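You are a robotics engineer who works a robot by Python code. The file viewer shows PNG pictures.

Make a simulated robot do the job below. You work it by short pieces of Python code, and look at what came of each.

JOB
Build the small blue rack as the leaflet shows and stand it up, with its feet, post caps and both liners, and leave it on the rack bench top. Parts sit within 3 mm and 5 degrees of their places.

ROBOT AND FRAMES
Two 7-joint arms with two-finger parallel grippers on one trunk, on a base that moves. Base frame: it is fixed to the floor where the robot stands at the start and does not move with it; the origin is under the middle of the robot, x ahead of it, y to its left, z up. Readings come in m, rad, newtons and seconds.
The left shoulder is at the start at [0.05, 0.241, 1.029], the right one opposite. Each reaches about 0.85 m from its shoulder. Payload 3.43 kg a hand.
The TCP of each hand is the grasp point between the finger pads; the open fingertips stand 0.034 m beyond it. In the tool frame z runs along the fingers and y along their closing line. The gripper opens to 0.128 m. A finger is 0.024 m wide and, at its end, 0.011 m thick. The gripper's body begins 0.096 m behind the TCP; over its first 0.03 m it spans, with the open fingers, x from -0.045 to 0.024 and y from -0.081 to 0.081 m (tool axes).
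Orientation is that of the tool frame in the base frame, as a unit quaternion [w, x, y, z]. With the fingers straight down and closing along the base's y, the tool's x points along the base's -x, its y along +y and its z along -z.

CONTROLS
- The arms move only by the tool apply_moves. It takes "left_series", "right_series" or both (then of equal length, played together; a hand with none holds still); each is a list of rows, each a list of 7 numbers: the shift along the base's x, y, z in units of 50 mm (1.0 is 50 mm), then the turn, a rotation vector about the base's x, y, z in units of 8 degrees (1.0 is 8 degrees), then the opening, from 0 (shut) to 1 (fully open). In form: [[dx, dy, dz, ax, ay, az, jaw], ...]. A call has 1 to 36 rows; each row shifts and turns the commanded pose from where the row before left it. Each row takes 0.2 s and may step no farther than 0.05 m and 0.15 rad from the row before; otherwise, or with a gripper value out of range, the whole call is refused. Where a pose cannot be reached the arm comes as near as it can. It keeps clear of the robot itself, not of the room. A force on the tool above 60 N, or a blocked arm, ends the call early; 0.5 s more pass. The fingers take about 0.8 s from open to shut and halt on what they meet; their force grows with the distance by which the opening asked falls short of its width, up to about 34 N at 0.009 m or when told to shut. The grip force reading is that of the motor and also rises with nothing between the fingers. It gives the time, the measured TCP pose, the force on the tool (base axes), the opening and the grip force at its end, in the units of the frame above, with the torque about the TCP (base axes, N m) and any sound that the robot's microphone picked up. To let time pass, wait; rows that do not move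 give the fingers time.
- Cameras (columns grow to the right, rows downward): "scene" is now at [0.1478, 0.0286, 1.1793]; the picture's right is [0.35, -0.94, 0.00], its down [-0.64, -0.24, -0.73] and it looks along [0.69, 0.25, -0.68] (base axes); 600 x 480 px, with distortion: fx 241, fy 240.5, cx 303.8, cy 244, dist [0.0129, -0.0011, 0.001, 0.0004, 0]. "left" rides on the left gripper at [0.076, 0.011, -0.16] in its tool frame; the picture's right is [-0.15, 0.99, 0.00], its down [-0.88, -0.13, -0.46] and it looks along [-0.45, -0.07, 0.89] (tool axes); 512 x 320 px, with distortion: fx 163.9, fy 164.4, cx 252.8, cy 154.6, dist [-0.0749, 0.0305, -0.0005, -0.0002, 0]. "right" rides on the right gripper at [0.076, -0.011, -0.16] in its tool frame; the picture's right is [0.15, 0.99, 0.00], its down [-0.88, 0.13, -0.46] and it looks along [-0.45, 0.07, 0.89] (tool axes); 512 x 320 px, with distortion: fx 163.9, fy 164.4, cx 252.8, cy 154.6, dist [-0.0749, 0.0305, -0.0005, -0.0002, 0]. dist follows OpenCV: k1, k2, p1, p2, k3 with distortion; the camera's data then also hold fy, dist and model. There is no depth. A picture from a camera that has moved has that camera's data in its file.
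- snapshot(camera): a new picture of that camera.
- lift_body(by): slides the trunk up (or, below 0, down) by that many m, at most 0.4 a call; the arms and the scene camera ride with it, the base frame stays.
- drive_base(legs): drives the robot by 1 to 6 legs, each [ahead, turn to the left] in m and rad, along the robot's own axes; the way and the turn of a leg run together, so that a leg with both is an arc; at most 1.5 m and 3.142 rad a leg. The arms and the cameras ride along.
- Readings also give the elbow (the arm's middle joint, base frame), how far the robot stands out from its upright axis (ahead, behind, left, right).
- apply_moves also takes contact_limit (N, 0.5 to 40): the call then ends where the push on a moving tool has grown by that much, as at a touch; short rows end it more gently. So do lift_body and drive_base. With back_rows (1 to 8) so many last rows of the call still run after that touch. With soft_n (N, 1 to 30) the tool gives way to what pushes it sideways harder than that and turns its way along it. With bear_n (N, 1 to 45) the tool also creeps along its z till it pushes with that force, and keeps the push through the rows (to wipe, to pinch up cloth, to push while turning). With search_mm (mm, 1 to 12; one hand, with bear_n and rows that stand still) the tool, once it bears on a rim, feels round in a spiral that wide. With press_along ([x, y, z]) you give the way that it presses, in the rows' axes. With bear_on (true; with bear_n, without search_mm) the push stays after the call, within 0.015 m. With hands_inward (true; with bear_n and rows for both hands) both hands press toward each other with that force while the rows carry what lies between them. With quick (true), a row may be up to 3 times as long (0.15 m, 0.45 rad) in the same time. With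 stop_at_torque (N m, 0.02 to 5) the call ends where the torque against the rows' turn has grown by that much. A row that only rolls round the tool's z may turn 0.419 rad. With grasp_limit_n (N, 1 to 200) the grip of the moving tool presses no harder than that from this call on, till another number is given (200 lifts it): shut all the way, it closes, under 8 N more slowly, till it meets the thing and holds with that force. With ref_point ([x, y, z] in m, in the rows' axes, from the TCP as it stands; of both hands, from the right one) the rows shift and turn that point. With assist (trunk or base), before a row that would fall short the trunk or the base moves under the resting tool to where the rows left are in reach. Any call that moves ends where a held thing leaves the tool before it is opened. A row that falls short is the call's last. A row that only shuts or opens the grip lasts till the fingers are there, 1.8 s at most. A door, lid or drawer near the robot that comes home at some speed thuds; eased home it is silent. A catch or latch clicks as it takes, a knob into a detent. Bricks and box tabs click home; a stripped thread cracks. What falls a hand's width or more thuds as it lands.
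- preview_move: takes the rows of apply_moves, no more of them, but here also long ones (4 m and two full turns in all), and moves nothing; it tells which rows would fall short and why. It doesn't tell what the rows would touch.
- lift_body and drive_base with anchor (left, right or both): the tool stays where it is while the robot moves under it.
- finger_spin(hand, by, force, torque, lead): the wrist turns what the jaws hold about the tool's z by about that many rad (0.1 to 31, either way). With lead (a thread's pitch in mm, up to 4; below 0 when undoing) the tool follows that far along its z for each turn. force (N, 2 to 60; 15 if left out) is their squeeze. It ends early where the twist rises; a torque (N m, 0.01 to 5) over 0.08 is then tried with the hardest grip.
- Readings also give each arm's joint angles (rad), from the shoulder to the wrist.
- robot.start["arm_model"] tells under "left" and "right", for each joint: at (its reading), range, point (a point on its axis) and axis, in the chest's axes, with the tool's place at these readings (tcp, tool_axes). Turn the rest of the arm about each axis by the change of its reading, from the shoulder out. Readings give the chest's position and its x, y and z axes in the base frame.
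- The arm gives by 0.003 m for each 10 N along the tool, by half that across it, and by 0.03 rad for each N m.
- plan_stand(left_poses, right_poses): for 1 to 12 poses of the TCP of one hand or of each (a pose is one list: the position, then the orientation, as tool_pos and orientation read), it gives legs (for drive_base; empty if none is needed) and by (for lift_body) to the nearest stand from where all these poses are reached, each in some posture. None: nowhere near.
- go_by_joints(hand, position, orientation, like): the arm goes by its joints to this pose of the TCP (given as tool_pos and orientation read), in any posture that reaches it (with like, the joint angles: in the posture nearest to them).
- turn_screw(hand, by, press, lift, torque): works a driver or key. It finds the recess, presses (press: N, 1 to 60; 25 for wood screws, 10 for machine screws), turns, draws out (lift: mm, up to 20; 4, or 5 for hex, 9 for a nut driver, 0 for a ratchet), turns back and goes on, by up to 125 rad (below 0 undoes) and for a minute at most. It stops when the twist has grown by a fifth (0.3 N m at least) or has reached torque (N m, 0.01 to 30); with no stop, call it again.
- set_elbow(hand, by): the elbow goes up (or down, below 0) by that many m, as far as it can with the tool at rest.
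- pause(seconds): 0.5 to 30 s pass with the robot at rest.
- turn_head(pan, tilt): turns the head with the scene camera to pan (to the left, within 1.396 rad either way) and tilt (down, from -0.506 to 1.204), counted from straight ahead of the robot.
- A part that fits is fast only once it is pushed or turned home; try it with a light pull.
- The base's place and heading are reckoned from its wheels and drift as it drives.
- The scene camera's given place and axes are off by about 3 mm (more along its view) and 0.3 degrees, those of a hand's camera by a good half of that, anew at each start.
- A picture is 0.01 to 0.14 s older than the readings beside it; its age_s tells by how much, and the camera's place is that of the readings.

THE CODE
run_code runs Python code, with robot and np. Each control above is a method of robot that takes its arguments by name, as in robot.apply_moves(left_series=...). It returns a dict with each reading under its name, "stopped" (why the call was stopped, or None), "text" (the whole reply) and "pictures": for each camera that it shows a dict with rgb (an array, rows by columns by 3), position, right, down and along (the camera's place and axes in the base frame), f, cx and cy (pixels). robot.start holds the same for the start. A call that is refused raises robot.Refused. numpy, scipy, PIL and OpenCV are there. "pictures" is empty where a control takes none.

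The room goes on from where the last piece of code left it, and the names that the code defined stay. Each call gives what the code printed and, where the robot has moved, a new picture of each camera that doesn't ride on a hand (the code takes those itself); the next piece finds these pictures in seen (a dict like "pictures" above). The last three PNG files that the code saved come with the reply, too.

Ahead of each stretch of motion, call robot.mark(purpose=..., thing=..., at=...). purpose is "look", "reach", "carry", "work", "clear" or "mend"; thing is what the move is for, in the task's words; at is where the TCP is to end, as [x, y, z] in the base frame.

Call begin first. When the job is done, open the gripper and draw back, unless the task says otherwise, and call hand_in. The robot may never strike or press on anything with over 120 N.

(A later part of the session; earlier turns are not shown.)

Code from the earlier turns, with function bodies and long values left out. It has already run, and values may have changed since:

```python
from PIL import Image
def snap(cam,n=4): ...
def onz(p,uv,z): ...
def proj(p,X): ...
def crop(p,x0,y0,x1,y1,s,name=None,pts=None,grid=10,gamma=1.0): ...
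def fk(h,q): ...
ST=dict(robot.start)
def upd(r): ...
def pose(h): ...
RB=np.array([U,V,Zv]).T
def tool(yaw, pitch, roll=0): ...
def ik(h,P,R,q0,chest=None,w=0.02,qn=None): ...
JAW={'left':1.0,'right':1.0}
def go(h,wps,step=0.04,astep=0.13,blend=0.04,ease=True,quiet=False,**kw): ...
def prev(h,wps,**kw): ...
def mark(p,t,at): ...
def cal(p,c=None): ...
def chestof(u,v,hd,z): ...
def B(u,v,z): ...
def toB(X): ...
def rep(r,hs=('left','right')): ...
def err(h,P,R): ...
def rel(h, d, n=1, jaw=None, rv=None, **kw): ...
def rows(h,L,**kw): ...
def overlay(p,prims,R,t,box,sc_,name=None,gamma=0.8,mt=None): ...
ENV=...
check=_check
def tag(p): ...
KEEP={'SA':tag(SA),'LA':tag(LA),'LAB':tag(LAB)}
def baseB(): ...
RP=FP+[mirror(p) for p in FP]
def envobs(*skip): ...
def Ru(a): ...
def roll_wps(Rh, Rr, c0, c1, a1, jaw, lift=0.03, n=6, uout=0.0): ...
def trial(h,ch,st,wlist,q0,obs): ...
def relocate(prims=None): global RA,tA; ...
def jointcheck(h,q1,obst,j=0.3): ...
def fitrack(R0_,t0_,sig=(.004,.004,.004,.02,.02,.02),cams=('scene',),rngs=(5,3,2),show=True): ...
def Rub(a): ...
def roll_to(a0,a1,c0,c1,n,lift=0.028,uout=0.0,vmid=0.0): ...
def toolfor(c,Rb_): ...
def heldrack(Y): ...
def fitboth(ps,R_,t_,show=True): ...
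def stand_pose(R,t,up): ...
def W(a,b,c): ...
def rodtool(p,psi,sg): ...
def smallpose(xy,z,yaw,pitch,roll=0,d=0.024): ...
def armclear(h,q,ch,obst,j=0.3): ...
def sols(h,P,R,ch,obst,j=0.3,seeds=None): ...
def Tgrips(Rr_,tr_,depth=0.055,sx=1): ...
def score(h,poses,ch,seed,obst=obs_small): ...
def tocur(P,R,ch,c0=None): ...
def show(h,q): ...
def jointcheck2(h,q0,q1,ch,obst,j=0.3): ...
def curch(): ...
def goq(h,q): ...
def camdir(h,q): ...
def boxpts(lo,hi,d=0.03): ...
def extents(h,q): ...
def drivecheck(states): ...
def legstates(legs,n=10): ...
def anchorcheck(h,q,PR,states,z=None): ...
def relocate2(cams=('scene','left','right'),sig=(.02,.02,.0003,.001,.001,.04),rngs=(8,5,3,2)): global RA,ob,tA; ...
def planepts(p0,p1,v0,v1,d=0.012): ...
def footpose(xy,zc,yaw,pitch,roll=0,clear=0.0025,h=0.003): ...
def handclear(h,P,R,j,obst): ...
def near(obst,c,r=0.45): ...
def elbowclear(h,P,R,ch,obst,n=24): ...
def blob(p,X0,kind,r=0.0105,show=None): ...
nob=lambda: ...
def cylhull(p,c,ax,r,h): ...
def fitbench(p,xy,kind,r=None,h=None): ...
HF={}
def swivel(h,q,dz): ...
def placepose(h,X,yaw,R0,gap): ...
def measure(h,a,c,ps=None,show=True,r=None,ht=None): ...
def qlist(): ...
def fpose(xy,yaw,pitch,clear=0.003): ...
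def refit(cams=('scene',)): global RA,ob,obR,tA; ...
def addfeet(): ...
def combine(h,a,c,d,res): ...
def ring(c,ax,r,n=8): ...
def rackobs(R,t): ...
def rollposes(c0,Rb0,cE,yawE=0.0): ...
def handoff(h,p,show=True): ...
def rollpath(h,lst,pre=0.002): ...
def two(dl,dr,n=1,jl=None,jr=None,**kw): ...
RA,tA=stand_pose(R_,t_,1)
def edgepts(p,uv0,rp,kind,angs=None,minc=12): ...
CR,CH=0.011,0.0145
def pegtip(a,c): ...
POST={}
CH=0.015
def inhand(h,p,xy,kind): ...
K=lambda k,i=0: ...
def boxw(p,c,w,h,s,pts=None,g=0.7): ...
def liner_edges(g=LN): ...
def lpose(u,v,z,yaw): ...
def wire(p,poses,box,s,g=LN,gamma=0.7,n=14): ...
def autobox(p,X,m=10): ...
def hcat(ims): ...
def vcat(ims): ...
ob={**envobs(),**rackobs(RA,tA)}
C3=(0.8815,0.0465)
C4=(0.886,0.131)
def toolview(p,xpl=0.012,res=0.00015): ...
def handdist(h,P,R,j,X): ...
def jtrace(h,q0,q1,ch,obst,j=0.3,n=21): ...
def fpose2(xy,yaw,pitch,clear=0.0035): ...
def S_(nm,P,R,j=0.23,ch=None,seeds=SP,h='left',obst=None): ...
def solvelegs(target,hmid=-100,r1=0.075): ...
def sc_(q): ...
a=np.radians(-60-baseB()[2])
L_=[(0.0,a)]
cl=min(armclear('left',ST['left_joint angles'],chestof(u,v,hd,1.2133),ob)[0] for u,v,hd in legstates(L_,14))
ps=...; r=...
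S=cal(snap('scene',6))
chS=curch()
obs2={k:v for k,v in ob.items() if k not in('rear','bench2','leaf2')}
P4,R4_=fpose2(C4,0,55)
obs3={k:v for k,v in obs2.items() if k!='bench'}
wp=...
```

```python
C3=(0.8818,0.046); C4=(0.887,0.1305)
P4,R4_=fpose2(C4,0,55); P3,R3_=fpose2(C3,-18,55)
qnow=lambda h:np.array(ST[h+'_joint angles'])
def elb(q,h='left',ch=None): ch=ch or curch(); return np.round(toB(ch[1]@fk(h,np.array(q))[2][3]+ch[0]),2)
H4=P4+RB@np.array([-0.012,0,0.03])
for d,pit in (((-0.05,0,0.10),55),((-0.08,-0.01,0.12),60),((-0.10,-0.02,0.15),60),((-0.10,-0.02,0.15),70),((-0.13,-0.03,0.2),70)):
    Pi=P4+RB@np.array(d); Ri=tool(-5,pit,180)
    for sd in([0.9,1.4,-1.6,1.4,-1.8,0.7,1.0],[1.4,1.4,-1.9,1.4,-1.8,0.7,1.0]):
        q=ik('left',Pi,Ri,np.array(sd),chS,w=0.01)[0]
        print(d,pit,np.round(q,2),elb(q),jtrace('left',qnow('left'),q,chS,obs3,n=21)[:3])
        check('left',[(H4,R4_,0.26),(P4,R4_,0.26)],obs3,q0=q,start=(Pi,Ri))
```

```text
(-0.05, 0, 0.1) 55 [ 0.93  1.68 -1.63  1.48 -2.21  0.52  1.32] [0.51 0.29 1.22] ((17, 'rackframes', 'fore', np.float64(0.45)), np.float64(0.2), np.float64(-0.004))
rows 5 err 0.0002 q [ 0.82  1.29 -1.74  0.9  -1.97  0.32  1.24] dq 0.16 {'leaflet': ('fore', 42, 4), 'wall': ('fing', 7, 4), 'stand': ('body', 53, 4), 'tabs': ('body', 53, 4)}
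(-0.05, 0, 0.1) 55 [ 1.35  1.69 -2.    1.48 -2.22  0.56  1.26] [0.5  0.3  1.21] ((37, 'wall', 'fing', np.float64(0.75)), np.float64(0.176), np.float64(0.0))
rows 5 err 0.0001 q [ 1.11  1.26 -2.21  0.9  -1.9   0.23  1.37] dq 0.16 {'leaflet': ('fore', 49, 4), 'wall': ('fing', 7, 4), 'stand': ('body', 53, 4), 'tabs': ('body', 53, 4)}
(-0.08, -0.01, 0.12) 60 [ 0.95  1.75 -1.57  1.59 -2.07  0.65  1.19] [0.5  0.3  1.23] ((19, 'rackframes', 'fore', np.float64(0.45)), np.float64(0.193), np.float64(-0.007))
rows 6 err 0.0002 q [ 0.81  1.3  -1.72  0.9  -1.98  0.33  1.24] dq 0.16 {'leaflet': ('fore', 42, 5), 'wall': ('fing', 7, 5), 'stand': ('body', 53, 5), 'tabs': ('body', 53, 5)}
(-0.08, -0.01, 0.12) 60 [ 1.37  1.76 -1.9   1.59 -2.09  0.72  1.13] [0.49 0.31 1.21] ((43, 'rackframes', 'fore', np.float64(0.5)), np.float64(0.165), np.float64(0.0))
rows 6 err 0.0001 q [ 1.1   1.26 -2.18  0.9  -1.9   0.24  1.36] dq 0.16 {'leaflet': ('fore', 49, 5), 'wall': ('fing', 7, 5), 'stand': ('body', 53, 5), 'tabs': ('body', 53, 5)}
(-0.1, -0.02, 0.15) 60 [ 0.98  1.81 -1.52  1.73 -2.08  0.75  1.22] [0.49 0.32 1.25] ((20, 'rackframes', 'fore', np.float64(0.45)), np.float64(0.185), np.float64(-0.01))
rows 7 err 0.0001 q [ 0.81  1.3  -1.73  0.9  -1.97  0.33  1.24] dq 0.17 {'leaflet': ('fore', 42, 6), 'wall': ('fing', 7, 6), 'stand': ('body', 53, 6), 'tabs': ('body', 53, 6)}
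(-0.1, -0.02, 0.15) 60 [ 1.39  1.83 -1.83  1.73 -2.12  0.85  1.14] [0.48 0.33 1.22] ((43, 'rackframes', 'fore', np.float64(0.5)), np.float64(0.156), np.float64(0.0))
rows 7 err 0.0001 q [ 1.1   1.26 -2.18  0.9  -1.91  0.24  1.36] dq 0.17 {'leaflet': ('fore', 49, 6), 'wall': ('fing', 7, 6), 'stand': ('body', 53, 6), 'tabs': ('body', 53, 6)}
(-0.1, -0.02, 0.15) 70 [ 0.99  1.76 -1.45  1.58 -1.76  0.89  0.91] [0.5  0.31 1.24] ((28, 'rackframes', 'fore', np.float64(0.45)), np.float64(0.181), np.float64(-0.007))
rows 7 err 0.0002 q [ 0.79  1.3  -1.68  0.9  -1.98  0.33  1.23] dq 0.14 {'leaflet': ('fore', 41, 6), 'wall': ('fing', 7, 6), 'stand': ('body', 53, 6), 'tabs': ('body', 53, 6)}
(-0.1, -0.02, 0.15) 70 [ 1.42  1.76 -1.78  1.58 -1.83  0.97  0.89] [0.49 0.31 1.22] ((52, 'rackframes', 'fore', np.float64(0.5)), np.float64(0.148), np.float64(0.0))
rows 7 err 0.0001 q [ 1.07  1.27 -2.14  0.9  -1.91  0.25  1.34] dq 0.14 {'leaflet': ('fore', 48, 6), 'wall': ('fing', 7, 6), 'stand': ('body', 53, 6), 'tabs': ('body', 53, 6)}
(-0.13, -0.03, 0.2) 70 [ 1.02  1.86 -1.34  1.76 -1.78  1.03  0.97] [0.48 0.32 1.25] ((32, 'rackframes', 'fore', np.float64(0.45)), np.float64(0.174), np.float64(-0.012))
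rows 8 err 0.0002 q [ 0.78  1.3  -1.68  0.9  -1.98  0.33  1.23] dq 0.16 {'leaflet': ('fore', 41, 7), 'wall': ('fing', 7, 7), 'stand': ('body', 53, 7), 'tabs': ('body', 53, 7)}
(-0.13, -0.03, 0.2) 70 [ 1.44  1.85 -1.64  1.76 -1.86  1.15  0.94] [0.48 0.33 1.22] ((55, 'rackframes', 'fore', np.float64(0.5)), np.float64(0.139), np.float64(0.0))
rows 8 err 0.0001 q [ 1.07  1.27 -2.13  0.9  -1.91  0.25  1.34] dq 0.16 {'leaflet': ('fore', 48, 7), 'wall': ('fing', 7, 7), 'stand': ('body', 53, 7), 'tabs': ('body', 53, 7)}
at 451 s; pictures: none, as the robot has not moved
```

```python
PV=P4+RB@np.array([-0.13,-0.03,0.2]); RV=tool(-5,70,180)
qV=ik('left',PV,RV,np.array([1.5,1.85,-1.68,1.76,-1.86,1.15,0.94]),chS,w=0.01)[0]; a=jtrace('left',qnow('left'),qV,chS,obs3,n=31); print(np.round(qV,2),a[:3])
if a[0][0]>40:
    mark('reach','third post cap',P4)
    goq('left',qV)
    KEEP['via']=[tag(cal(snap('left',5)))]
    x,n,e=fitbench(K('via'),C4,'c',CR,CH); print('cap',np.round(x[:2],4),n,round(e,2))
    x3,n,e=fitbench(K('via'),C3,'c',CR,CH); print('cap3',np.round(x3[:2],4),n,round(e,2))
    c,e=check('left',[(H4,R4_,0.26)],obs3)
    if c>12 and e<0.002: go('left',[(H4,R4_,0.26)])
    L=cal(snap('left',5)); x,n,e=fitbench(L,C4,'c',CR,CH); print('cap',np.round(x[:2],4),n,round(e,2)); print(err('left',H4,R4_))
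    Image.fromarray(vcat([crop(K('via'),100,0,412,220,3,grid=20),crop(L,100,0,412,220,3,grid=20)])).save('a.png')
```

```text
[ 1.49  1.85 -1.68  1.76 -1.87  1.16  0.94] ((57, 'rackframes', 'fore', np.float64(0.53)), np.float64(0.134), np.float64(0.0))
left B [0.746  0.1018 0.9375] F [-0.9 -0.8  0. ] T [-0.   -0.04 -0.03] w 0.0357 g 0.0 elb [0.48 0.33 1.22] q [ 1.56  1.85 -1.75  1.75 -1.88  1.16  0.93]
t 454.8 chest z 1.2174 ['stops so far: 1']
cap [0.8876 0.1317] 48 0.06
cap3 [0.8832 0.0473] 48 0.17
rows 7 err 0.0001 q [ 1.25  1.37 -2.22  1.08 -2.1   0.33  1.47] dq 0.16 {'wall': ('fing', 19, 6)}
left B [0.8644 0.1295 0.767 ] F [ 0.1  0.6 -0.8] T [-0.03 -0.01  0.  ] w 0.0339 g 0.1 elb [0.54 0.22 1.18] q [ 1.18  1.39 -2.13  1.08 -2.1   0.34  1.44]
t 456.8 chest z 1.2156 ['stops so far: 1']
cap [0.8883 0.1301] 48 0.27
(array([ 1.1, -1. , -1.2]), array([-0.9, -2.4,  1. ]))
at 457 s; pictures: scene, a.png
```

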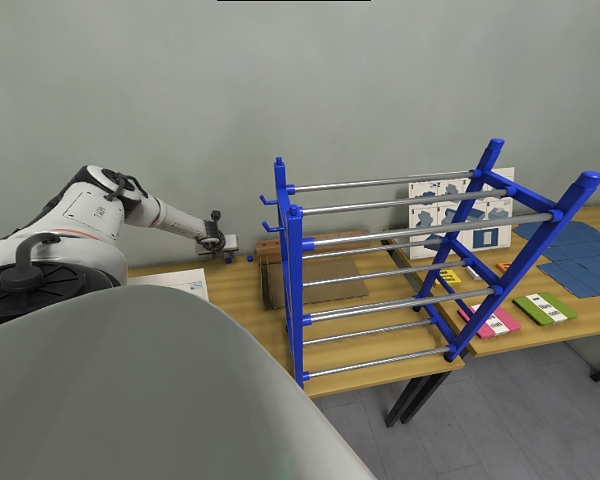

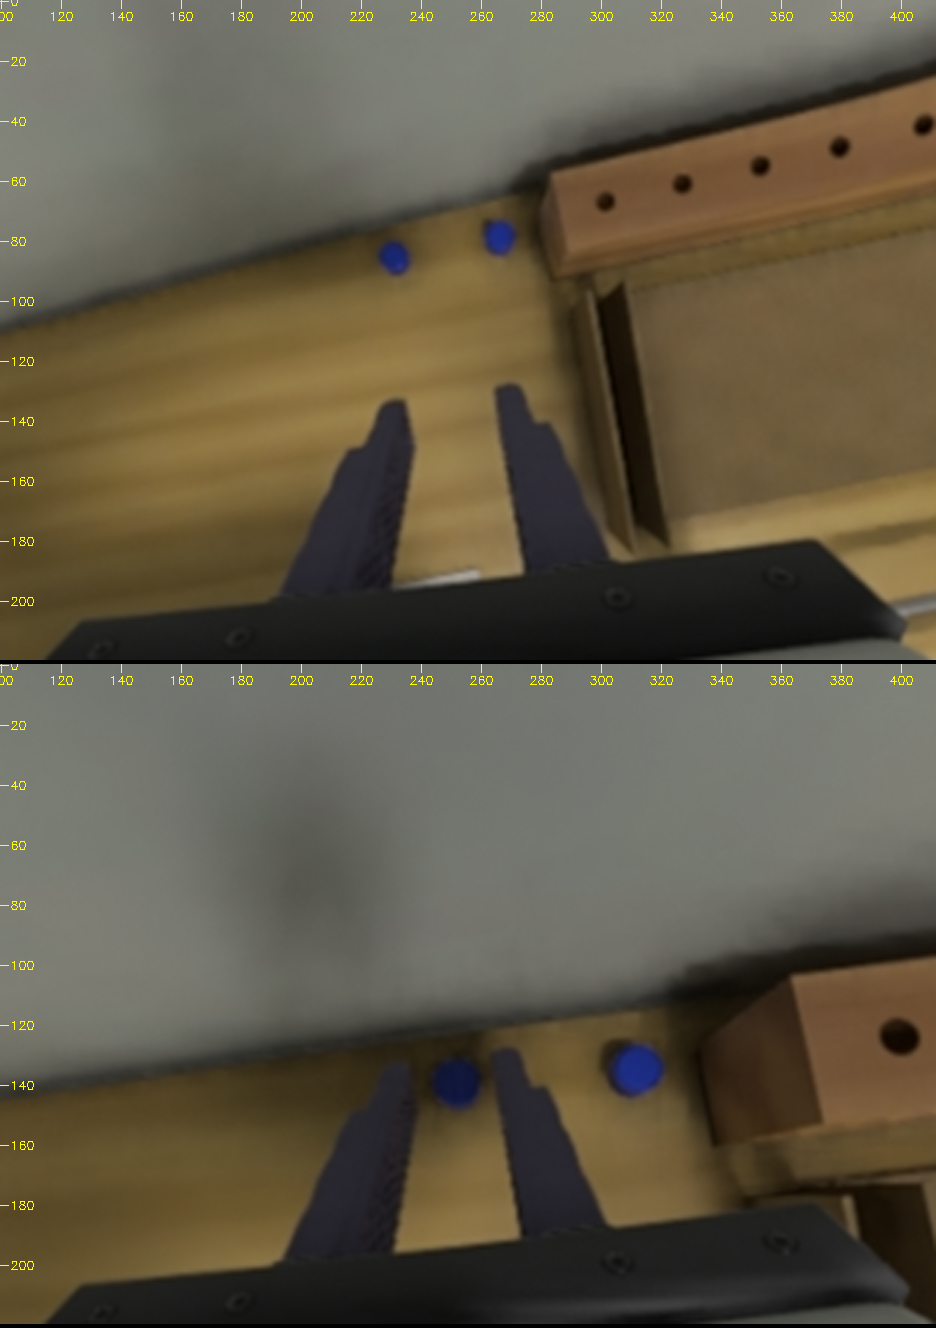

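```python
KEEP['h4']=[tag(L)]
x3,n,e=fitbench(L,C3,'c',CR,CH); print('cap3',np.round(x3[:2],4),n,round(e,2))
print('edge',np.round(toB(onz(L,[(160,134.5),(240,123),(300,115)],0.7)),4)); print('stand',np.round(toB(onz(L,[(337.5,160),(333,126)],0.7)),4),np.round(toB(onz(L,[(373,152),(363,103.5)],0.785)),4))
C4=(0.888,0.1303); P4,R4_=fpose2(C4,0,55)
go('left',[(P4,R4_,0.26)],step=0.012); print(err('left',P4,R4_))
L=cal(snap('left',5)); crop(L,210,100,300,180,8,'a.png'); x,n,e=fitbench(L,C4,'c',CR,CH); print('cap',np.round(x[:2],4),n,round(e,2))
```

```text
cap3 [0.8835 0.0453] 48 0.33
edge [[0.9195 0.2783 0.7   ]
 [0.9187 0.1458 0.7   ]
 [0.9181 0.0533 0.7   ]]
stand [[0.8435 0.0105 0.7   ]
 [0.8945 0.0075 0.7   ]] [[0.8429 0.0133 0.785 ]
 [0.8914 0.0123 0.785 ]]
left B [0.8756 0.1317 0.74  ] F [-0.8 -0.3 -0.6] T [ 0.01 -0.03 -0.01] w 0.0339 g 0.2 elb [0.54 0.19 1.16] q [ 1.08  1.26 -2.16  0.89 -1.89  0.24  1.34]
t 458.1 chest z 1.2156 ['stops so far: 1']
(array([-0.7,  1.4,  1.8]), array([-2.4,  0.4,  0.2]))
cap [0.8894 0.1308] 43 0.12
at 458 s; pictures: scene, a.png
```

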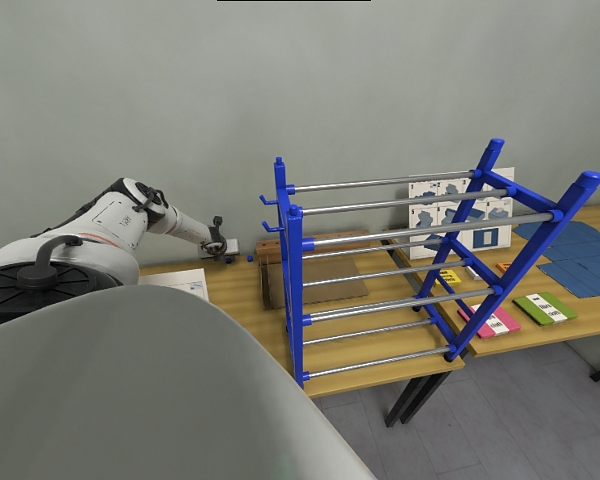

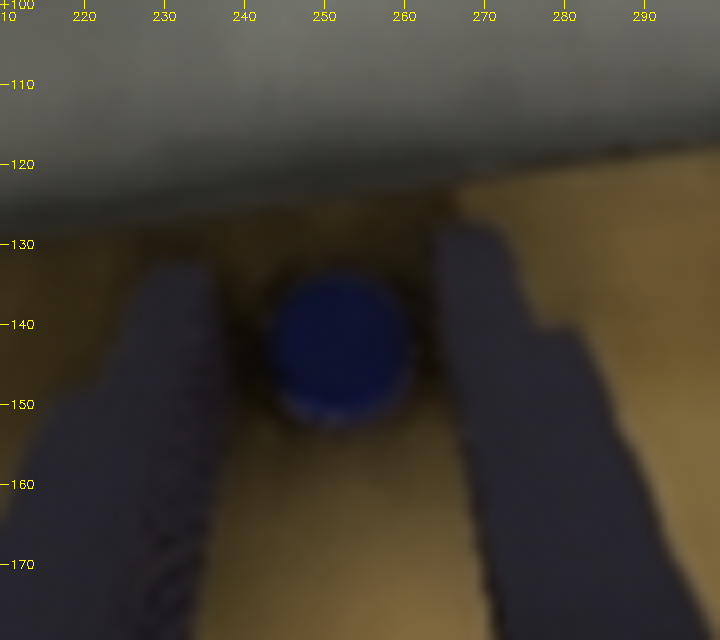

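```python
rows('left',[(0.002,-0.001,-0.0022,0.26),(0,0,0,0.26),(0,0,0,0.0)])
L=cal(snap('left',6)); HF['left']=inhand('left',L,C4,'c'); crop(L,210,100,300,180,8,'a.png',gamma=0.6)
P,R=pose('left'); print(toB(P+R@np.array([-0.012,0,0.034])))
chS=curch(); o=HF['left'][0]
for nm in('LR','LF'):
    for yaw in(-50,-70,-90,-110):
        Pp,Rp=placepose('left',pegtip(*POST[nm]),yaw,R,0.05)
        q=ik('left',Pp,Rp,np.array([2.4,1.5,-1.5,2.0,-1.2,1.8,0.3]),chS,w=0.01); print(nm,yaw,np.round(q[0],2),round(q[1],4),round(q[2],3),jtrace('left',qV,q[0],chS,obs3,j=0.17)[:3])
```

```text
left B [0.8771 0.1287 0.7375] F [ 0.3 -0.2  0.1] T [ 0.   -0.02 -0.01] w 0.0218 g 33.7 elb [0.54 0.19 1.15] q [ 1.07  1.24 -2.16  0.87 -1.85  0.23  1.31]
t 459.2 chest z 1.2156 ['stops so far: 1']
in hand [-10.3  -1.1  38. ] 48 0.36
[0.8867 0.1286 0.7028]
LR -50 [ 2.68  0.72 -2.57  1.34 -0.64  2.01 -2.66] 0.0769 0.235 ((-9, 'rackrods', 'fing', np.float64(0.85)), np.float64(0.121), np.float64(-0.008))
LR -70 [ 2.69  0.63 -2.57  1.4  -0.75  2.01 -3.  ] 0.0725 0.236 ((-11, 'rackrods', 'fing', np.float64(0.85)), np.float64(0.127), np.float64(-0.008))
LR -90 [ 2.72  0.56 -2.57  1.44 -0.87  2.01  2.92] 0.0559 0.203 ((-11, 'rackrods', 'body', np.float64(0.6)), np.float64(0.134), np.float64(-0.006))
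LR -110 [ 2.78  0.52 -2.57  1.5  -0.97  2.01  2.59] 0.0329 0.13 ((-10, 'rackframes', 'body', np.float64(0.55)), np.float64(0.143), np.float64(-0.004))
LF -50 [ 2.85  0.57 -2.57  1.59 -0.24  2.01 -2.39] 0.0289 0.066 ((-30, 'rackframes', 'body', np.float64(0.45)), np.float64(0.152), np.float64(-0.004))
LF -70 [ 2.86  0.44 -2.57  1.63 -0.32  2.01 -2.75] 0.0357 0.083 ((-29, 'rackframes', 'body', np.float64(0.4)), np.float64(0.159), np.float64(-0.004))
LF -90 [ 2.91  0.29 -2.57  1.62 -0.44  2.01  3.  ] 0.024 0.176 ((-24, 'rackrods', 'body', np.float64(0.45)), np.float64(0.167), np.float64(-0.003))
LF -110 [ 2.97  0.22 -2.57  1.66 -0.49  2.01  2.8 ] 0.0136 0.028 ((-18, 'rackframes', 'body', np.float64(0.4)), np.float64(0.176), np.float64(-0.002))
at 459 s; pictures: scene, a.png
```

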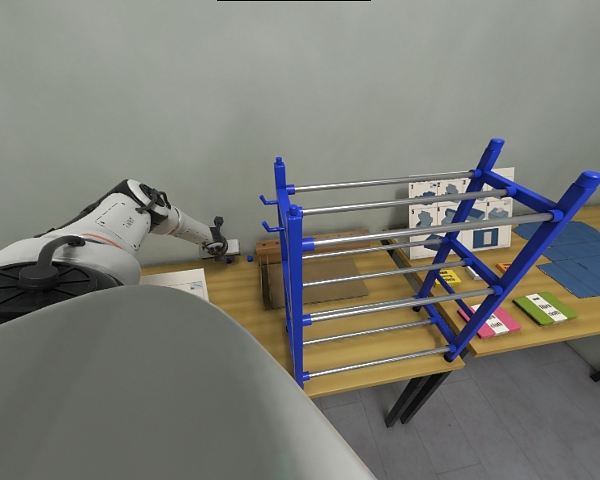

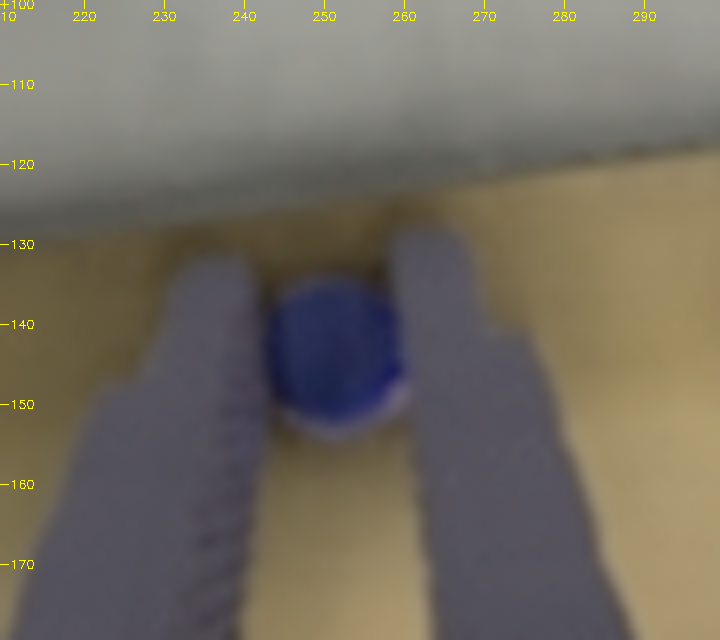

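```python
for nm in('LR','LF'):
    for yaw in(-50,-70,-90,-110):
        for gap in(0.007,0.05):
            Pp,Rp=placepose('left',pegtip(*POST[nm]),yaw+180,R,gap)
            q=ik('left',Pp,Rp,np.array([2.4,1.5,-1.5,2.0,-1.2,1.8,0.3]),chS,w=0.01); print(nm,yaw,gap,np.round(q[0],2),round(q[1],4),round(q[2],3),jtrace('left',qV,q[0],chS,obs3,j=0.17)[:3])
```

```text
LR -50 0.007 [ 2.46  1.45 -1.48  2.14 -1.41  1.92  0.84] 0.0 0.0 ((-10, 'rackframes', 'body', np.float64(0.55)), np.float64(0.079), np.float64(0.0))
LR -50 0.05 [ 2.52  1.35 -1.47  2.01 -1.38  1.99  0.82] 0.0 0.0 ((9, 'rackframes', 'body', np.float64(0.55)), np.float64(0.09), np.float64(0.0))
LR -70 0.007 [ 2.44  1.54 -1.47  2.05 -1.29  1.83  0.41] 0.0 0.0 ((-5, 'rackframes', 'fing', np.float64(0.95)), np.float64(0.075), np.float64(0.0))
LR -70 0.05 [ 2.49  1.43 -1.44  1.92 -1.26  1.91  0.42] 0.0 0.0 ((7, 'rackframes', 'body', np.float64(0.55)), np.float64(0.087), np.float64(0.0))
LR -90 0.007 [ 2.41  1.57 -1.49  1.9  -1.15  1.81 -0.01] 0.0 0.0 ((-9, 'rackframes', 'fing', np.float64(0.95)), np.float64(0.072), np.float64(0.0))
LR -90 0.05 [ 2.45  1.45 -1.44  1.77 -1.13  1.89  0.01] 0.0 0.0 ((17, 'rackframes', 'fing', np.float64(0.85)), np.float64(0.084), np.float64(0.0))
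LR -110 0.007 [ 2.36  1.52 -1.52  1.72 -1.01  1.85 -0.41] 0.0 0.0 ((-11, 'rackframes', 'fing', np.float64(0.95)), np.float64(0.07), np.float64(0.0))
LR -110 0.05 [ 2.39  1.41 -1.45  1.59 -1.    1.94 -0.37] 0.0 0.0 ((13, 'rackframes', 'fing', np.float64(0.85)), np.float64(0.081), np.float64(0.0))
LF -50 0.007 [ 2.74  1.11 -1.49  2.39 -0.99  1.86  1.47] 0.0 0.0 ((-23, 'rackframes', 'body', np.float64(0.4)), np.float64(0.147), np.float64(0.0))
LF -50 0.05 [ 2.79  1.05 -1.5   2.23 -0.97  1.92  1.41] 0.0 0.0 ((-8, 'rackframes', 'body', np.float64(0.4)), np.float64(0.154), np.float64(0.0))
LF -70 0.007 [ 2.64  1.3  -1.39  2.37 -0.97  1.79  1.04] 0.0 0.0 ((-21, 'rackframes', 'body', np.float64(0.4)), np.float64(0.137), np.float64(0.0))
LF -70 0.05 [ 2.69  1.21 -1.39  2.22 -0.94  1.86  1.01] 0.0 0.0 ((-6, 'rackframes', 'body', np.float64(0.4)), np.float64(0.146), np.float64(0.0))
LF -90 0.007 [ 2.55  1.44 -1.37  2.31 -0.9   1.73  0.58] 0.0 0.0 ((-24, 'rackframes', 'body', np.float64(0.4)), np.float64(0.128), np.float64(0.0))
LF -90 0.05 [ 2.6   1.33 -1.35  2.16 -0.87  1.8   0.59] 0.0 0.0 ((-9, 'rackframes', 'body', np.float64(0.4)), np.float64(0.138), np.float64(0.0))
LF -110 0.007 [ 2.47  1.5  -1.4   2.2  -0.81  1.7   0.13] 0.0 0.0 ((-21, 'rackframes', 'body', np.float64(0.45)), np.float64(0.12), np.float64(0.0))
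LF -110 0.05 [ 2.5   1.38 -1.36  2.07 -0.77  1.77  0.17] 0.0 0.0 ((-12, 'rackframes', 'body', np.float64(0.4)), np.float64(0.131), np.float64(0.0))
at 459 s; pictures: none, as the robot has not moved
```

```python
Pc,Rc_=pose('left')
def cartup(nm,yaw,gap=0.007):
    Pp,Rp=placepose('left',pegtip(*POST[nm]),yaw+180,Rc_,gap); b=toB(Pp)
    return [(Pc+RB@np.array([-0.015,0,0.05]),Rc_,0),(B(0.76,0.10,0.93),tool(-10,55,180),0),(B(0.64 if nm=='LR' else 0.58,0.07,1.17),tool(yaw*0.6,50,180),0),(B(b[0]+0.02,0.0,b[2]+0.035),Rp,0),(Pp+[0,0,0.02],Rp,0),(Pp,Rp,0)]
for nm in('LR','LF'):
    for yaw in(-70,-90):
        wp=cartup(nm,yaw); print(nm,yaw,check('left',wp,obs3)); print(np.round([x[2][3] for x in check.o[::5]],2).tolist(), np.round(qlist()[:,5].max(),2))
```

```text
rows 21 err 0.0002 q [ 1.53  1.52 -0.54  2.05 -1.31  1.87  0.42] dq 0.21 {'leaflet': ('fore', 57, 0), 'wall': ('fing', 8, 0), 'stand': ('body', 58, 0), 'tabs': ('body', 55, 0), 'rackframes': ('fing', 3, 20)}
LR -70 (3, np.float64(0.00017502199431394962))
[[0.54, 0.2, 1.17], [0.47, 0.34, 1.22], [0.39, 0.4, 1.23], [0.44, 0.37, 1.24], [0.53, 0.26, 1.23]] 2.0
rows 22 err 0.0001 q [ 1.34  1.56 -0.41  1.9  -1.16  1.82 -0.  ] dq 0.19 {'leaflet': ('fore', 56, 0), 'wall': ('fing', 8, 0), 'stand': ('body', 57, 0), 'tabs': ('body', 54, 0), 'rackframes': ('fing', 3, 21)}
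LR -90 (3, np.float64(0.00011161368918650518))
[[0.54, 0.2, 1.17], [0.47, 0.34, 1.22], [0.38, 0.4, 1.23], [0.42, 0.38, 1.23], [0.53, 0.25, 1.23]] 1.97
rows 24 err 0.0001 q [ 0.71  2.17  0.36  2.37 -0.75  1.35  0.66] dq 0.28 {'leaflet': ('fore', 56, 0), 'wall': ('fing', 8, 0), 'stand': ('body', 57, 0), 'tabs': ('body', 54, 0), 'rackframes': ('fing', 3, 23)}
LF -70 (3, np.float64(0.00012117246940430697))
[[0.54, 0.2, 1.17], [0.47, 0.34, 1.22], [0.38, 0.4, 1.23], [0.36, 0.41, 1.23], [0.43, 0.35, 1.32]] 1.69
rows 24 err 0.0002 q [ 0.79  2.01  0.2   2.31 -0.71  1.4   0.27] dq 0.26 {'leaflet': ('fore', 56, 0), 'wall': ('fing', 8, 0), 'stand': ('body', 57, 0), 'tabs': ('body', 54, 0), 'rackframes': ('fing', 3, 23)}
LF -90 (3, np.float64(0.0001979586904149264))
[[0.54, 0.2, 1.17], [0.47, 0.34, 1.22], [0.37, 0.41, 1.24], [0.35, 0.41, 1.23], [0.45, 0.35, 1.29]] 1.66
at 459 s; pictures: none, as the robot has not moved
```

```python
wp=cartup('LR',-90,0.008); wp[3]=(wp[3][0]-[0,0,0.006],)+wp[3][1:]
c,e=check('left',wp,obs3); print(qlist()[:,5].max()); pr=prev('left',wp)
if c>=3 and e<0.002 and 'every row' in pr['text']:
    mark('carry','post cap to left-rear post',wp[-1][0])
    go('left',wp); print(err('left',*wp[-1][:2]))
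    d=measure('left',*POST['LR'],ht=CH,r=CR)
```

```text
rows 22 err 0.0002 q [ 1.36  1.55 -0.42  1.9  -1.16  1.83 -0.  ] dq 0.19 {'leaflet': ('fore', 56, 0), 'wall': ('fing', 8, 0), 'stand': ('body', 57, 0), 'tabs': ('body', 54, 0), 'rackframes': ('fing', 4, 21)}
1.9570412461481905
22 every row is in reach
left B [ 0.5414 -0.0589  1.2704] F [-0.7 -0.1  0.2] T [-0.02  0.01  0.  ] w 0.0218 g 34.1 elb [0.5  0.3  1.27] q [ 0.83  1.75 -0.04  1.9  -1.04  1.65 -0.09]
t 464.2 chest z 1.2137 ['stops so far: 1']
(array([-1.3, -0.6, -1.1]), array([-1.8,  0.8,  5.6]))
fit n [71] rms 0.61 [  0.3  -1.7   0.4  -2.2  -5.1 -13.3] sd [0.5 0.5 1.1 4.4 6.5 3.7]
mouth-peg (mm) [-0.7  1.6  6.3] tilt (mrad) [8.6 1.5] peg shift [ 0.3 -1.7  0.4]
at 464 s; pictures: scene, m.png
```

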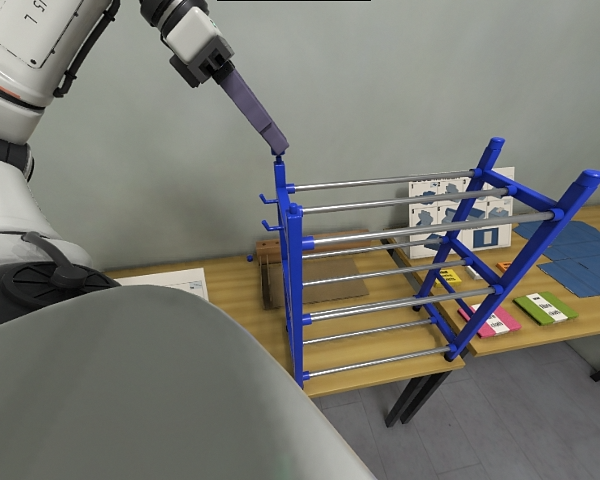

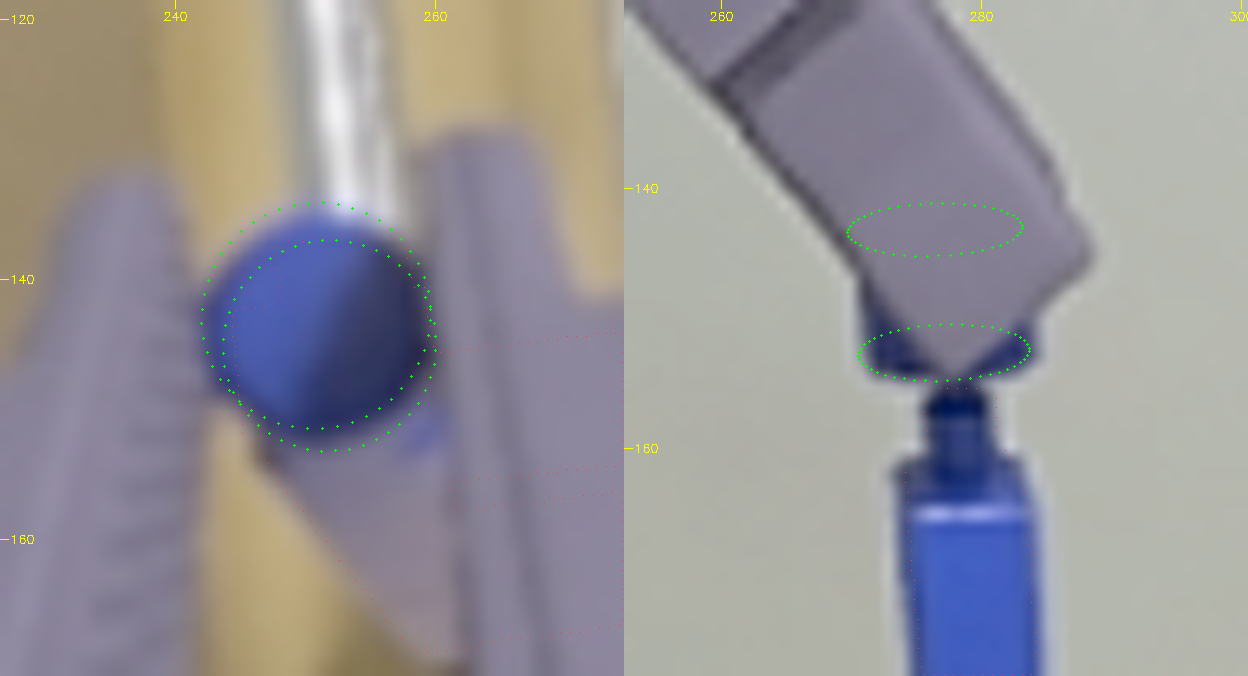

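```python
P,R=pose('left'); mark('work','post cap on left-rear post',P+RB@np.array([0.0007,-0.001,-0.017]))
rel('left',(0.0007,-0.001,-0.002),n=2)
r=rows('left',[(0,0,0)]*2,bear_n=12,press_along=[0,0,-1],search_mm=3)
S=cal(snap('scene',4)); crop(S,250,120,310,190,10,'a.png',gamma=0.7)
```

```text
left B [ 0.544  -0.0579  1.268 ] F [ 0.4 -1.  -0.2] T [-0.03 -0.   -0.01] w 0.0218 g 34.3 elb [0.5  0.3  1.26] q [ 0.86  1.74 -0.07  1.9  -1.04  1.65 -0.09]
t 465.0 chest z 1.2137 ['stops so far: 1']
STOPPED stopped in row 2 (left hand): it sank and bears again, or is held from two sides; the commanded pose is now the measured one
left B [ 0.544  -0.0582  1.2537] F [ 0.2 -1.3  1.7] T [-0.03  0.07  0.  ] w 0.0218 g 33.3 elb [0.49 0.31 1.26] q [ 1.01  1.8  -0.29  1.95 -1.02  1.56 -0.13]
t 467.4 chest z 1.2136 ['the left tool went since the first touch: [0.0001, 0.0009, -0.0003]', 'heard: snap', 'stops so far: 1']
at 467 s; pictures: scene, a.png
```

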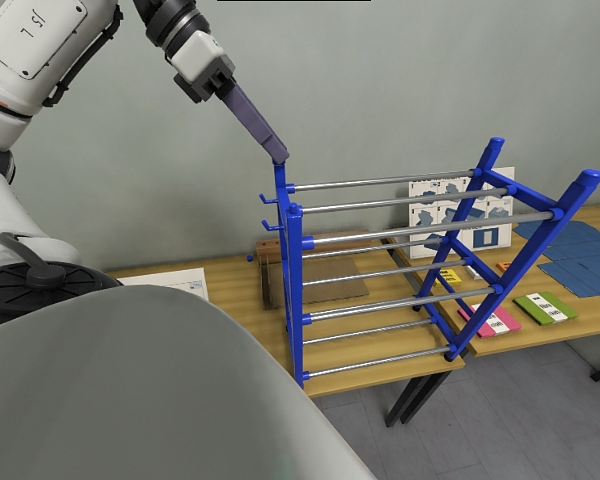

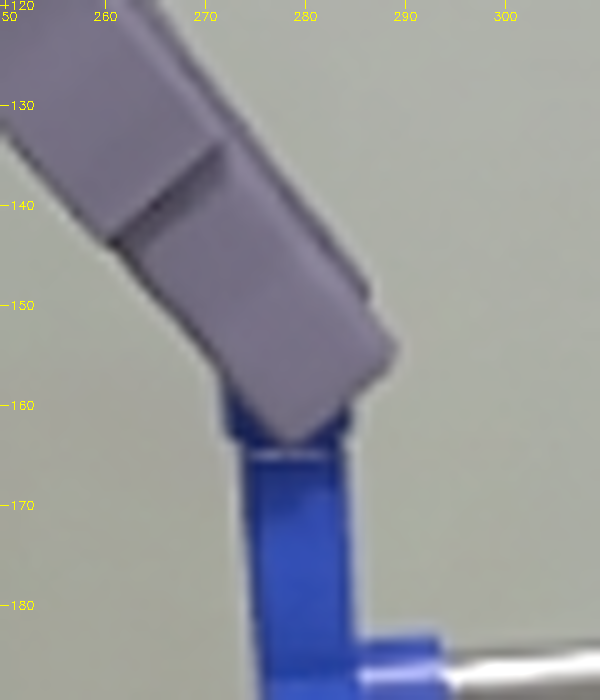

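```python
CAPP=[toB(pegtip(*POST[n])) for n in('RR','RF','LR','LF')]
ENV['caps']=np.array([c+[0.011*np.cos(a),0.011*np.sin(a),z] for c in CAPP[:3] for a in np.arange(0,6.28,0.5) for z in(-0.01,0.005)])
ob={**envobs(),**rackobs(RA,tA)}; obs3={k:v for k,v in ob.items() if k not in('rear','bench2','leaf2','bench')}
C3=(0.8832,0.0463); P3,R3_=fpose2(C3,-18,55); P,R=pose('left'); b=toB(P)
PV3=P3+RB@np.array([-0.07,0.025,0.12]); H3=P3+RB@np.array([-0.018,0.007,0.028])
JAW['left']=0.28
wp=[(P+[0,0,0.022],R,0.28),(B(b[0]+0.02,0.02,b[2]+0.035),R,0.28),(B(0.66,0.08,1.15),tool(-50,55,180),0.26),(PV3,R3_,0.25)]
c,e=check('left',wp,obs3); print(np.round([x[2][3] for x in check.o[::3]],2).tolist())
c2,e2=check('left',wp+[(H3,R3_,0.24),(P3,R3_,0.235)],obs3); print(np.round([x[2][3] for x in check.o[::3]],2).tolist()); JAW['left']=0.0
```

```text
rows 18 err 0.0001 q [ 1.14  1.71 -1.74  1.6  -2.18  0.54  1.08] dq 0.15 {'caps': ('fing', 6, 0), 'rackframes': ('fing', 7, 0)}
[[0.49, 0.3, 1.26], [0.44, 0.36, 1.27], [0.39, 0.39, 1.26], [0.38, 0.4, 1.27], [0.42, 0.37, 1.27], [0.48, 0.33, 1.24]]
rows 22 err 0.0001 q [ 0.97  1.22 -1.9   0.87 -1.6   0.2   0.69] dq 0.23 {'leaflet': ('fore', 45, 21), 'wall': ('fing', 4, 21), 'stand': ('fing', 4, 21), 'tabs': ('body', 21, 21), 'caps': ('fing', 6, 0), 'rackframes': ('fing', 7, 0)}
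[[0.49, 0.3, 1.26], [0.44, 0.35, 1.27], [0.39, 0.39, 1.26], [0.38, 0.4, 1.27], [0.42, 0.37, 1.27], [0.48, 0.33, 1.24], [0.53, 0.26, 1.2], [0.54, 0.18, 1.14]]
at 467 s; pictures: none, as the robot has not moved
```

```python
mark('clear','post cap on left-rear post',wp[1][0])
rows('left',[(0,0,0,0.24),(0,0,0,0.28)])
mark('reach','fourth post cap',P3)
go('left',wp)
L=cal(snap('left',5)); KEEP['via3']=[tag(L)]; x3,n,e=fitbench(L,C3,'c',CR,CH); print('cap3',np.round(x3[:2],4),n,round(e,2))
c,e=check('left',[(H3,R3_,0.24),(P3,R3_,0.235)],obs3)
if c>=3 and e<0.002 and abs(x3[0]-C3[0])<0.004 and abs(x3[1]-C3[1])<0.004:
    go('left',[(H3,R3_,0.24)],step=0.03); print(err('left',H3,R3_))
    L=cal(snap('left',6)); KEEP['h3']=[tag(L)]; x3,n,e=fitbench(L,C3,'c',CR,CH); print('cap3',np.round(x3[:2],4),n,round(e,2))
crop(L,190,70,340,200,7,'a.png',gamma=0.6,pts=proj(L,np.array([B(u,0.0125,z) for u in(0.843,0.892) for z in(0.7,0.785)])))
```

```text
left B [ 0.5451 -0.0588  1.2537] F [-0.6  0.6  0.3] T [ 0.   -0.02  0.02] w 0.036 g 0.1 elb [0.48 0.32 1.27] q [ 1.01  1.8  -0.29  1.94 -1.03  1.56 -0.13]
t 468.7 chest z 1.2137 ['stops so far: 1']
left B [0.8038 0.0789 0.8596] F [ 0.4 -0.7 -0.2] T [-0.03 -0.01  0.03] w 0.0318 g 0.0 elb [0.51 0.3  1.22] q [ 1.13  1.71 -1.74  1.59 -2.17  0.54  1.08]
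t 473.2 chest z 1.2163 ['stops so far: 1']
cap3 [0.8839 0.0457] 48 0.09
rows 6 err 0.0002 q [ 0.96  1.21 -1.89  0.86 -1.6   0.2   0.69] dq 0.21 {'leaflet': ('fore', 45, 5), 'wall': ('fing', 4, 5), 'stand': ('fing', 4, 5), 'tabs': ('body', 21, 5)}
left B [0.8513 0.0517 0.7666] F [ 0.5 -0.6 -0.1] T [-0.03 -0.02 -0.03] w 0.0303 g 0.1 elb [0.54 0.22 1.16] q [ 0.99  1.36 -1.82  1.11 -2.03  0.28  1.05]
t 475.2 chest z 1.2163 ['stops so far: 1']
(array([-2.8, -5.2,  0.4]), array([-9.9, -1.8,  0.7]))
cap3 [0.8841 0.0451] 48 0.48
at 475 s; pictures: scene, a.png
```

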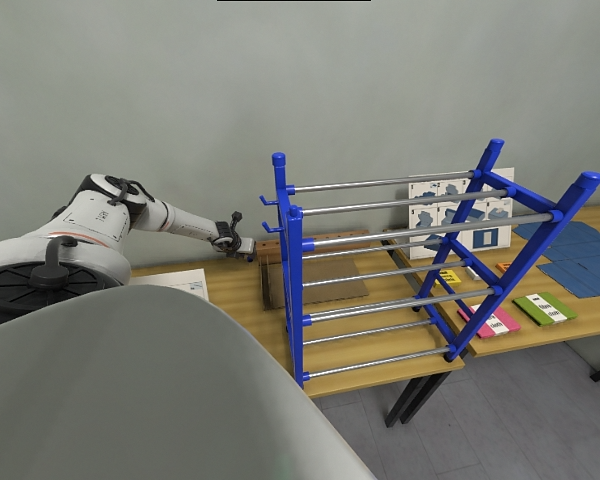

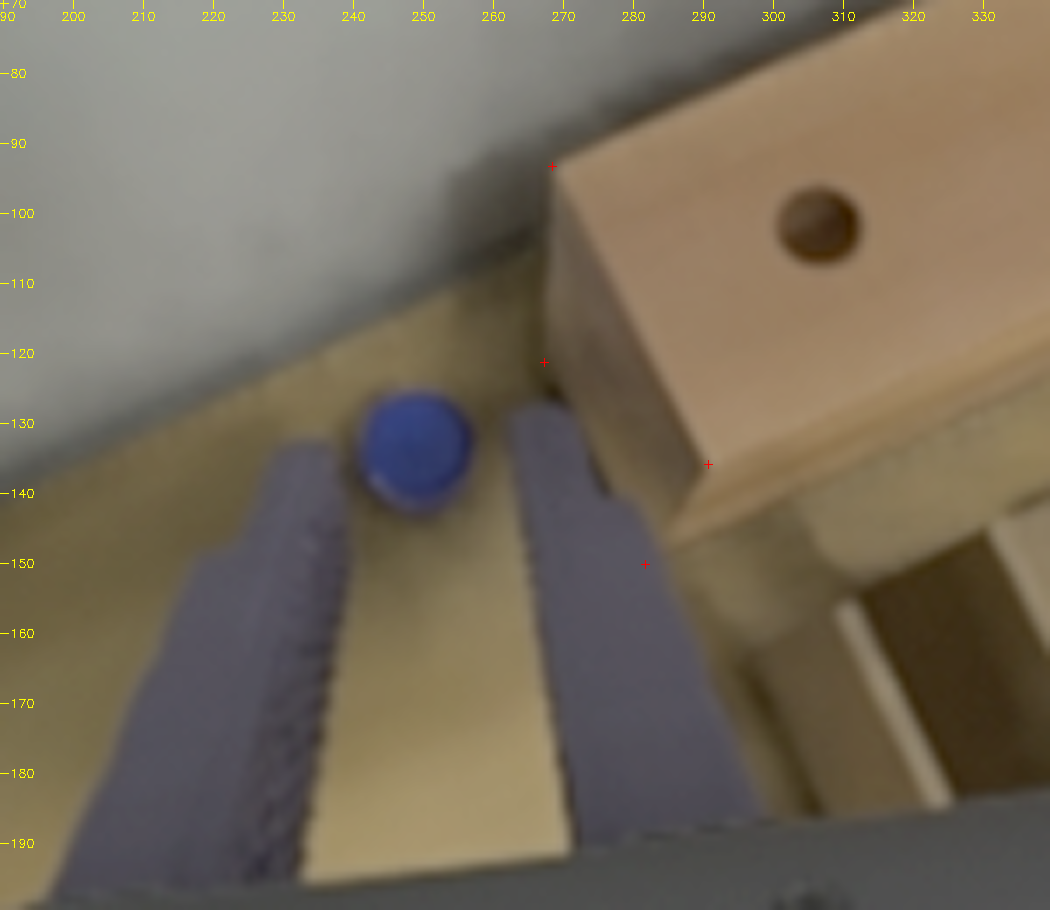

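```python
C3=(0.884,0.0455); P3,R3_=fpose2(C3,-18,55)
wp=[(P3+RB@np.array([-0.012,0.004,0.018]),R3_,0.235),(P3+RB@np.array([0,0.0003,0.0005]),R3_,0.235)]
print(check('left',wp,obs3,step=0.01,blend=0.005))
go('left',wp,step=0.01,blend=0.005,contact_limit=8); print(err('left',P3,R3_))
L=cal(snap('left',6)); x3,n,e=fitbench(L,C3,'c',CR,CH); print('cap3',np.round(x3[:2],4),n,round(e,2))
P,R=pose('left'); print('cap in tool',np.round(R.T@(B(x3[0],x3[1],0.7)-P)*1000,1))
crop(L,210,100,310,180,9,'a.png',gamma=0.6)
```

```text
rows 6 err 0.0002 q [ 0.93  1.21 -1.84  0.86 -1.6   0.21  0.67] dq 0.10 {'leaflet': ('fore', 45, 5), 'wall': ('fing', 3, 5), 'stand': ('fing', 4, 5), 'tabs': ('body', 21, 5)}
(3, np.float64(0.0001913751647952678))
left B [0.8723 0.0514 0.7381] F [-0.5  0.3  0.5] T [ 0.01 -0.01 -0.02] w 0.0309 g 0.1 elb [0.54 0.18 1.14] q [ 0.91  1.21 -1.8   0.83 -1.51  0.22  0.55]
t 477.7 chest z 1.2163 ['stops so far: 1']
(array([-0.6,  2.3, -0.1]), array([ 3.5,  5.1, -6.5]))
cap3 [0.8854 0.0448] 47 0.66
cap in tool [-9.7  2.2 39.6]
at 478 s; pictures: scene, a.png
```

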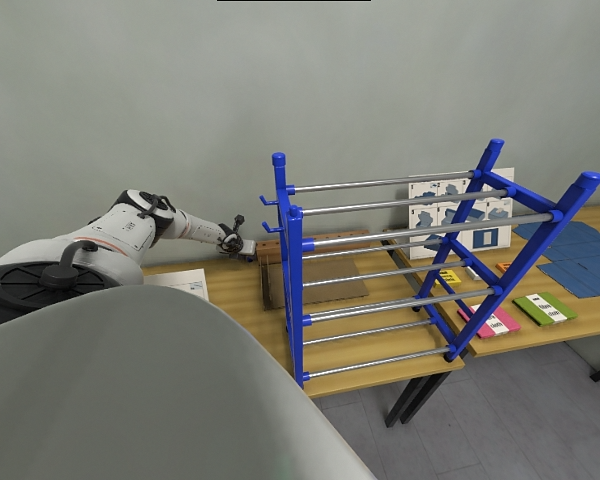

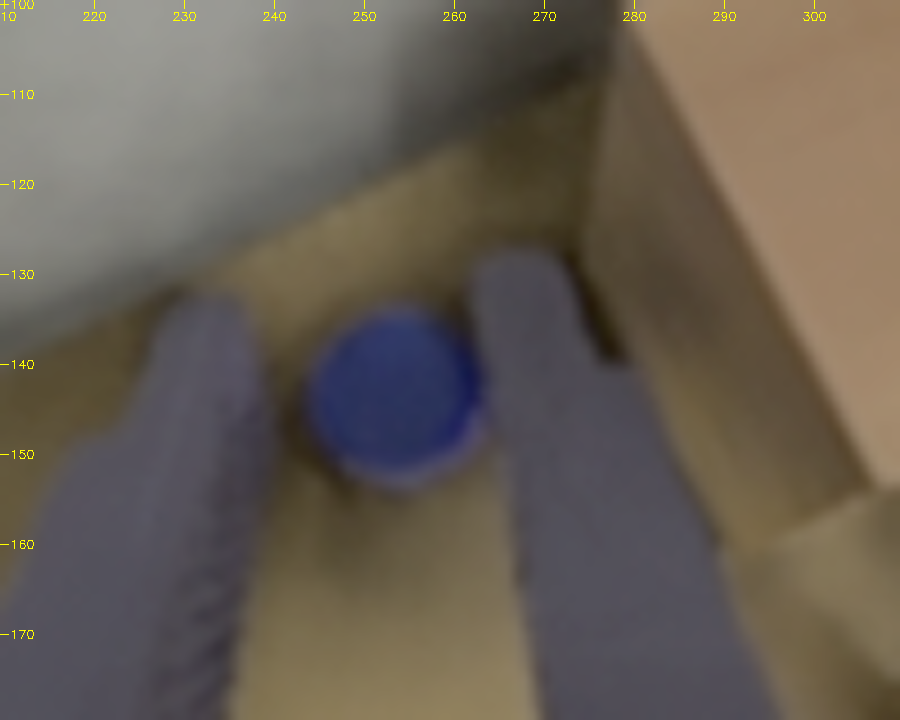

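```python
rows('left',[(0.0005,-0.0012,-0.0008,0.235),(0,0,0,0.0)])
L=cal(snap('left',6)); HF['left']=inhand('left',L,C3,'c'); crop(L,210,100,300,180,8,'a.png',gamma=0.6)
Pc,Rc_=pose('left')
def cartup2(nm,yaw,gap=0.008):
    Pp,Rp=placepose('left',pegtip(*POST[nm]),yaw+180,Rc_,gap); b=toB(Pp)
    return [(Pc+RB@np.array([-0.02,0.012,0.04]),Rc_,0),(B(0.76,0.10,0.92),tool(-20,55,180),0),(B(0.56,0.085,1.17),tool(yaw*0.65,50,180),0),(B(b[0]+0.02,0.01,b[2]+0.03),Rp,0),(Pp+[0,0,0.02],Rp,0),(Pp,Rp,0)]
for yaw in(-80,-90,-100):
    wp=cartup2('LF',yaw); print(yaw,check('left',wp,obs3,blend=0.03),np.round(qlist().max(0),2))
prev('left',cartup2('LF',-90),blend=0.03)
```

```text
left B [0.8728 0.0509 0.7398] F [-0.   0.3  0.4] T [0. 0. 0.] w 0.0217 g 33.9 elb [0.54 0.18 1.14] q [ 0.91  1.21 -1.81  0.83 -1.52  0.22  0.56]
t 478.6 chest z 1.2163 ['stops so far: 1']
in hand [-10.7  -1.1  39. ] 47 0.32
rows 24 err 0.0002 q [ 0.83  2.33  0.11  2.34 -0.58  1.23  0.26] dq 0.23 {'leaflet': ('fore', 54, 0), 'wall': ('fing', 12, 0), 'stand': ('fing', 21, 0), 'tabs': ('body', 30, 0), 'rackframes': ('fing', 5, 23)}
-80 (5, np.float64(0.00015324590749103684)) [ 1.48  2.52  0.14  2.37 -0.55  1.5   1.05]
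rows 24 err 0.0002 q [ 0.84  2.33  0.01  2.3  -0.51  1.22 -0.  ] dq 0.22 {'leaflet': ('fore', 54, 0), 'wall': ('fing', 12, 0), 'stand': ('fing', 21, 0), 'tabs': ('body', 30, 0), 'rackframes': ('fing', 5, 23)}
-90 (5, np.float64(0.00015324590749103684)) [ 1.41  2.55  0.04  2.31 -0.48  1.48  1.05]
rows 24 err 0.0002 q [ 0.82  2.28 -0.03  2.25 -0.47  1.26 -0.21] dq 0.22 {'leaflet': ('fore', 54, 0), 'wall': ('fing', 12, 0), 'stand': ('fing', 21, 0), 'tabs': ('body', 30, 0), 'rackframes': ('fing', 5, 23)}
-100 (5, np.float64(0.0001533133391136306)) [ 1.38  2.54 -0.    2.26 -0.44  1.51  1.05]
24 every row is in reach
at 479 s; pictures: scene, a.png
```

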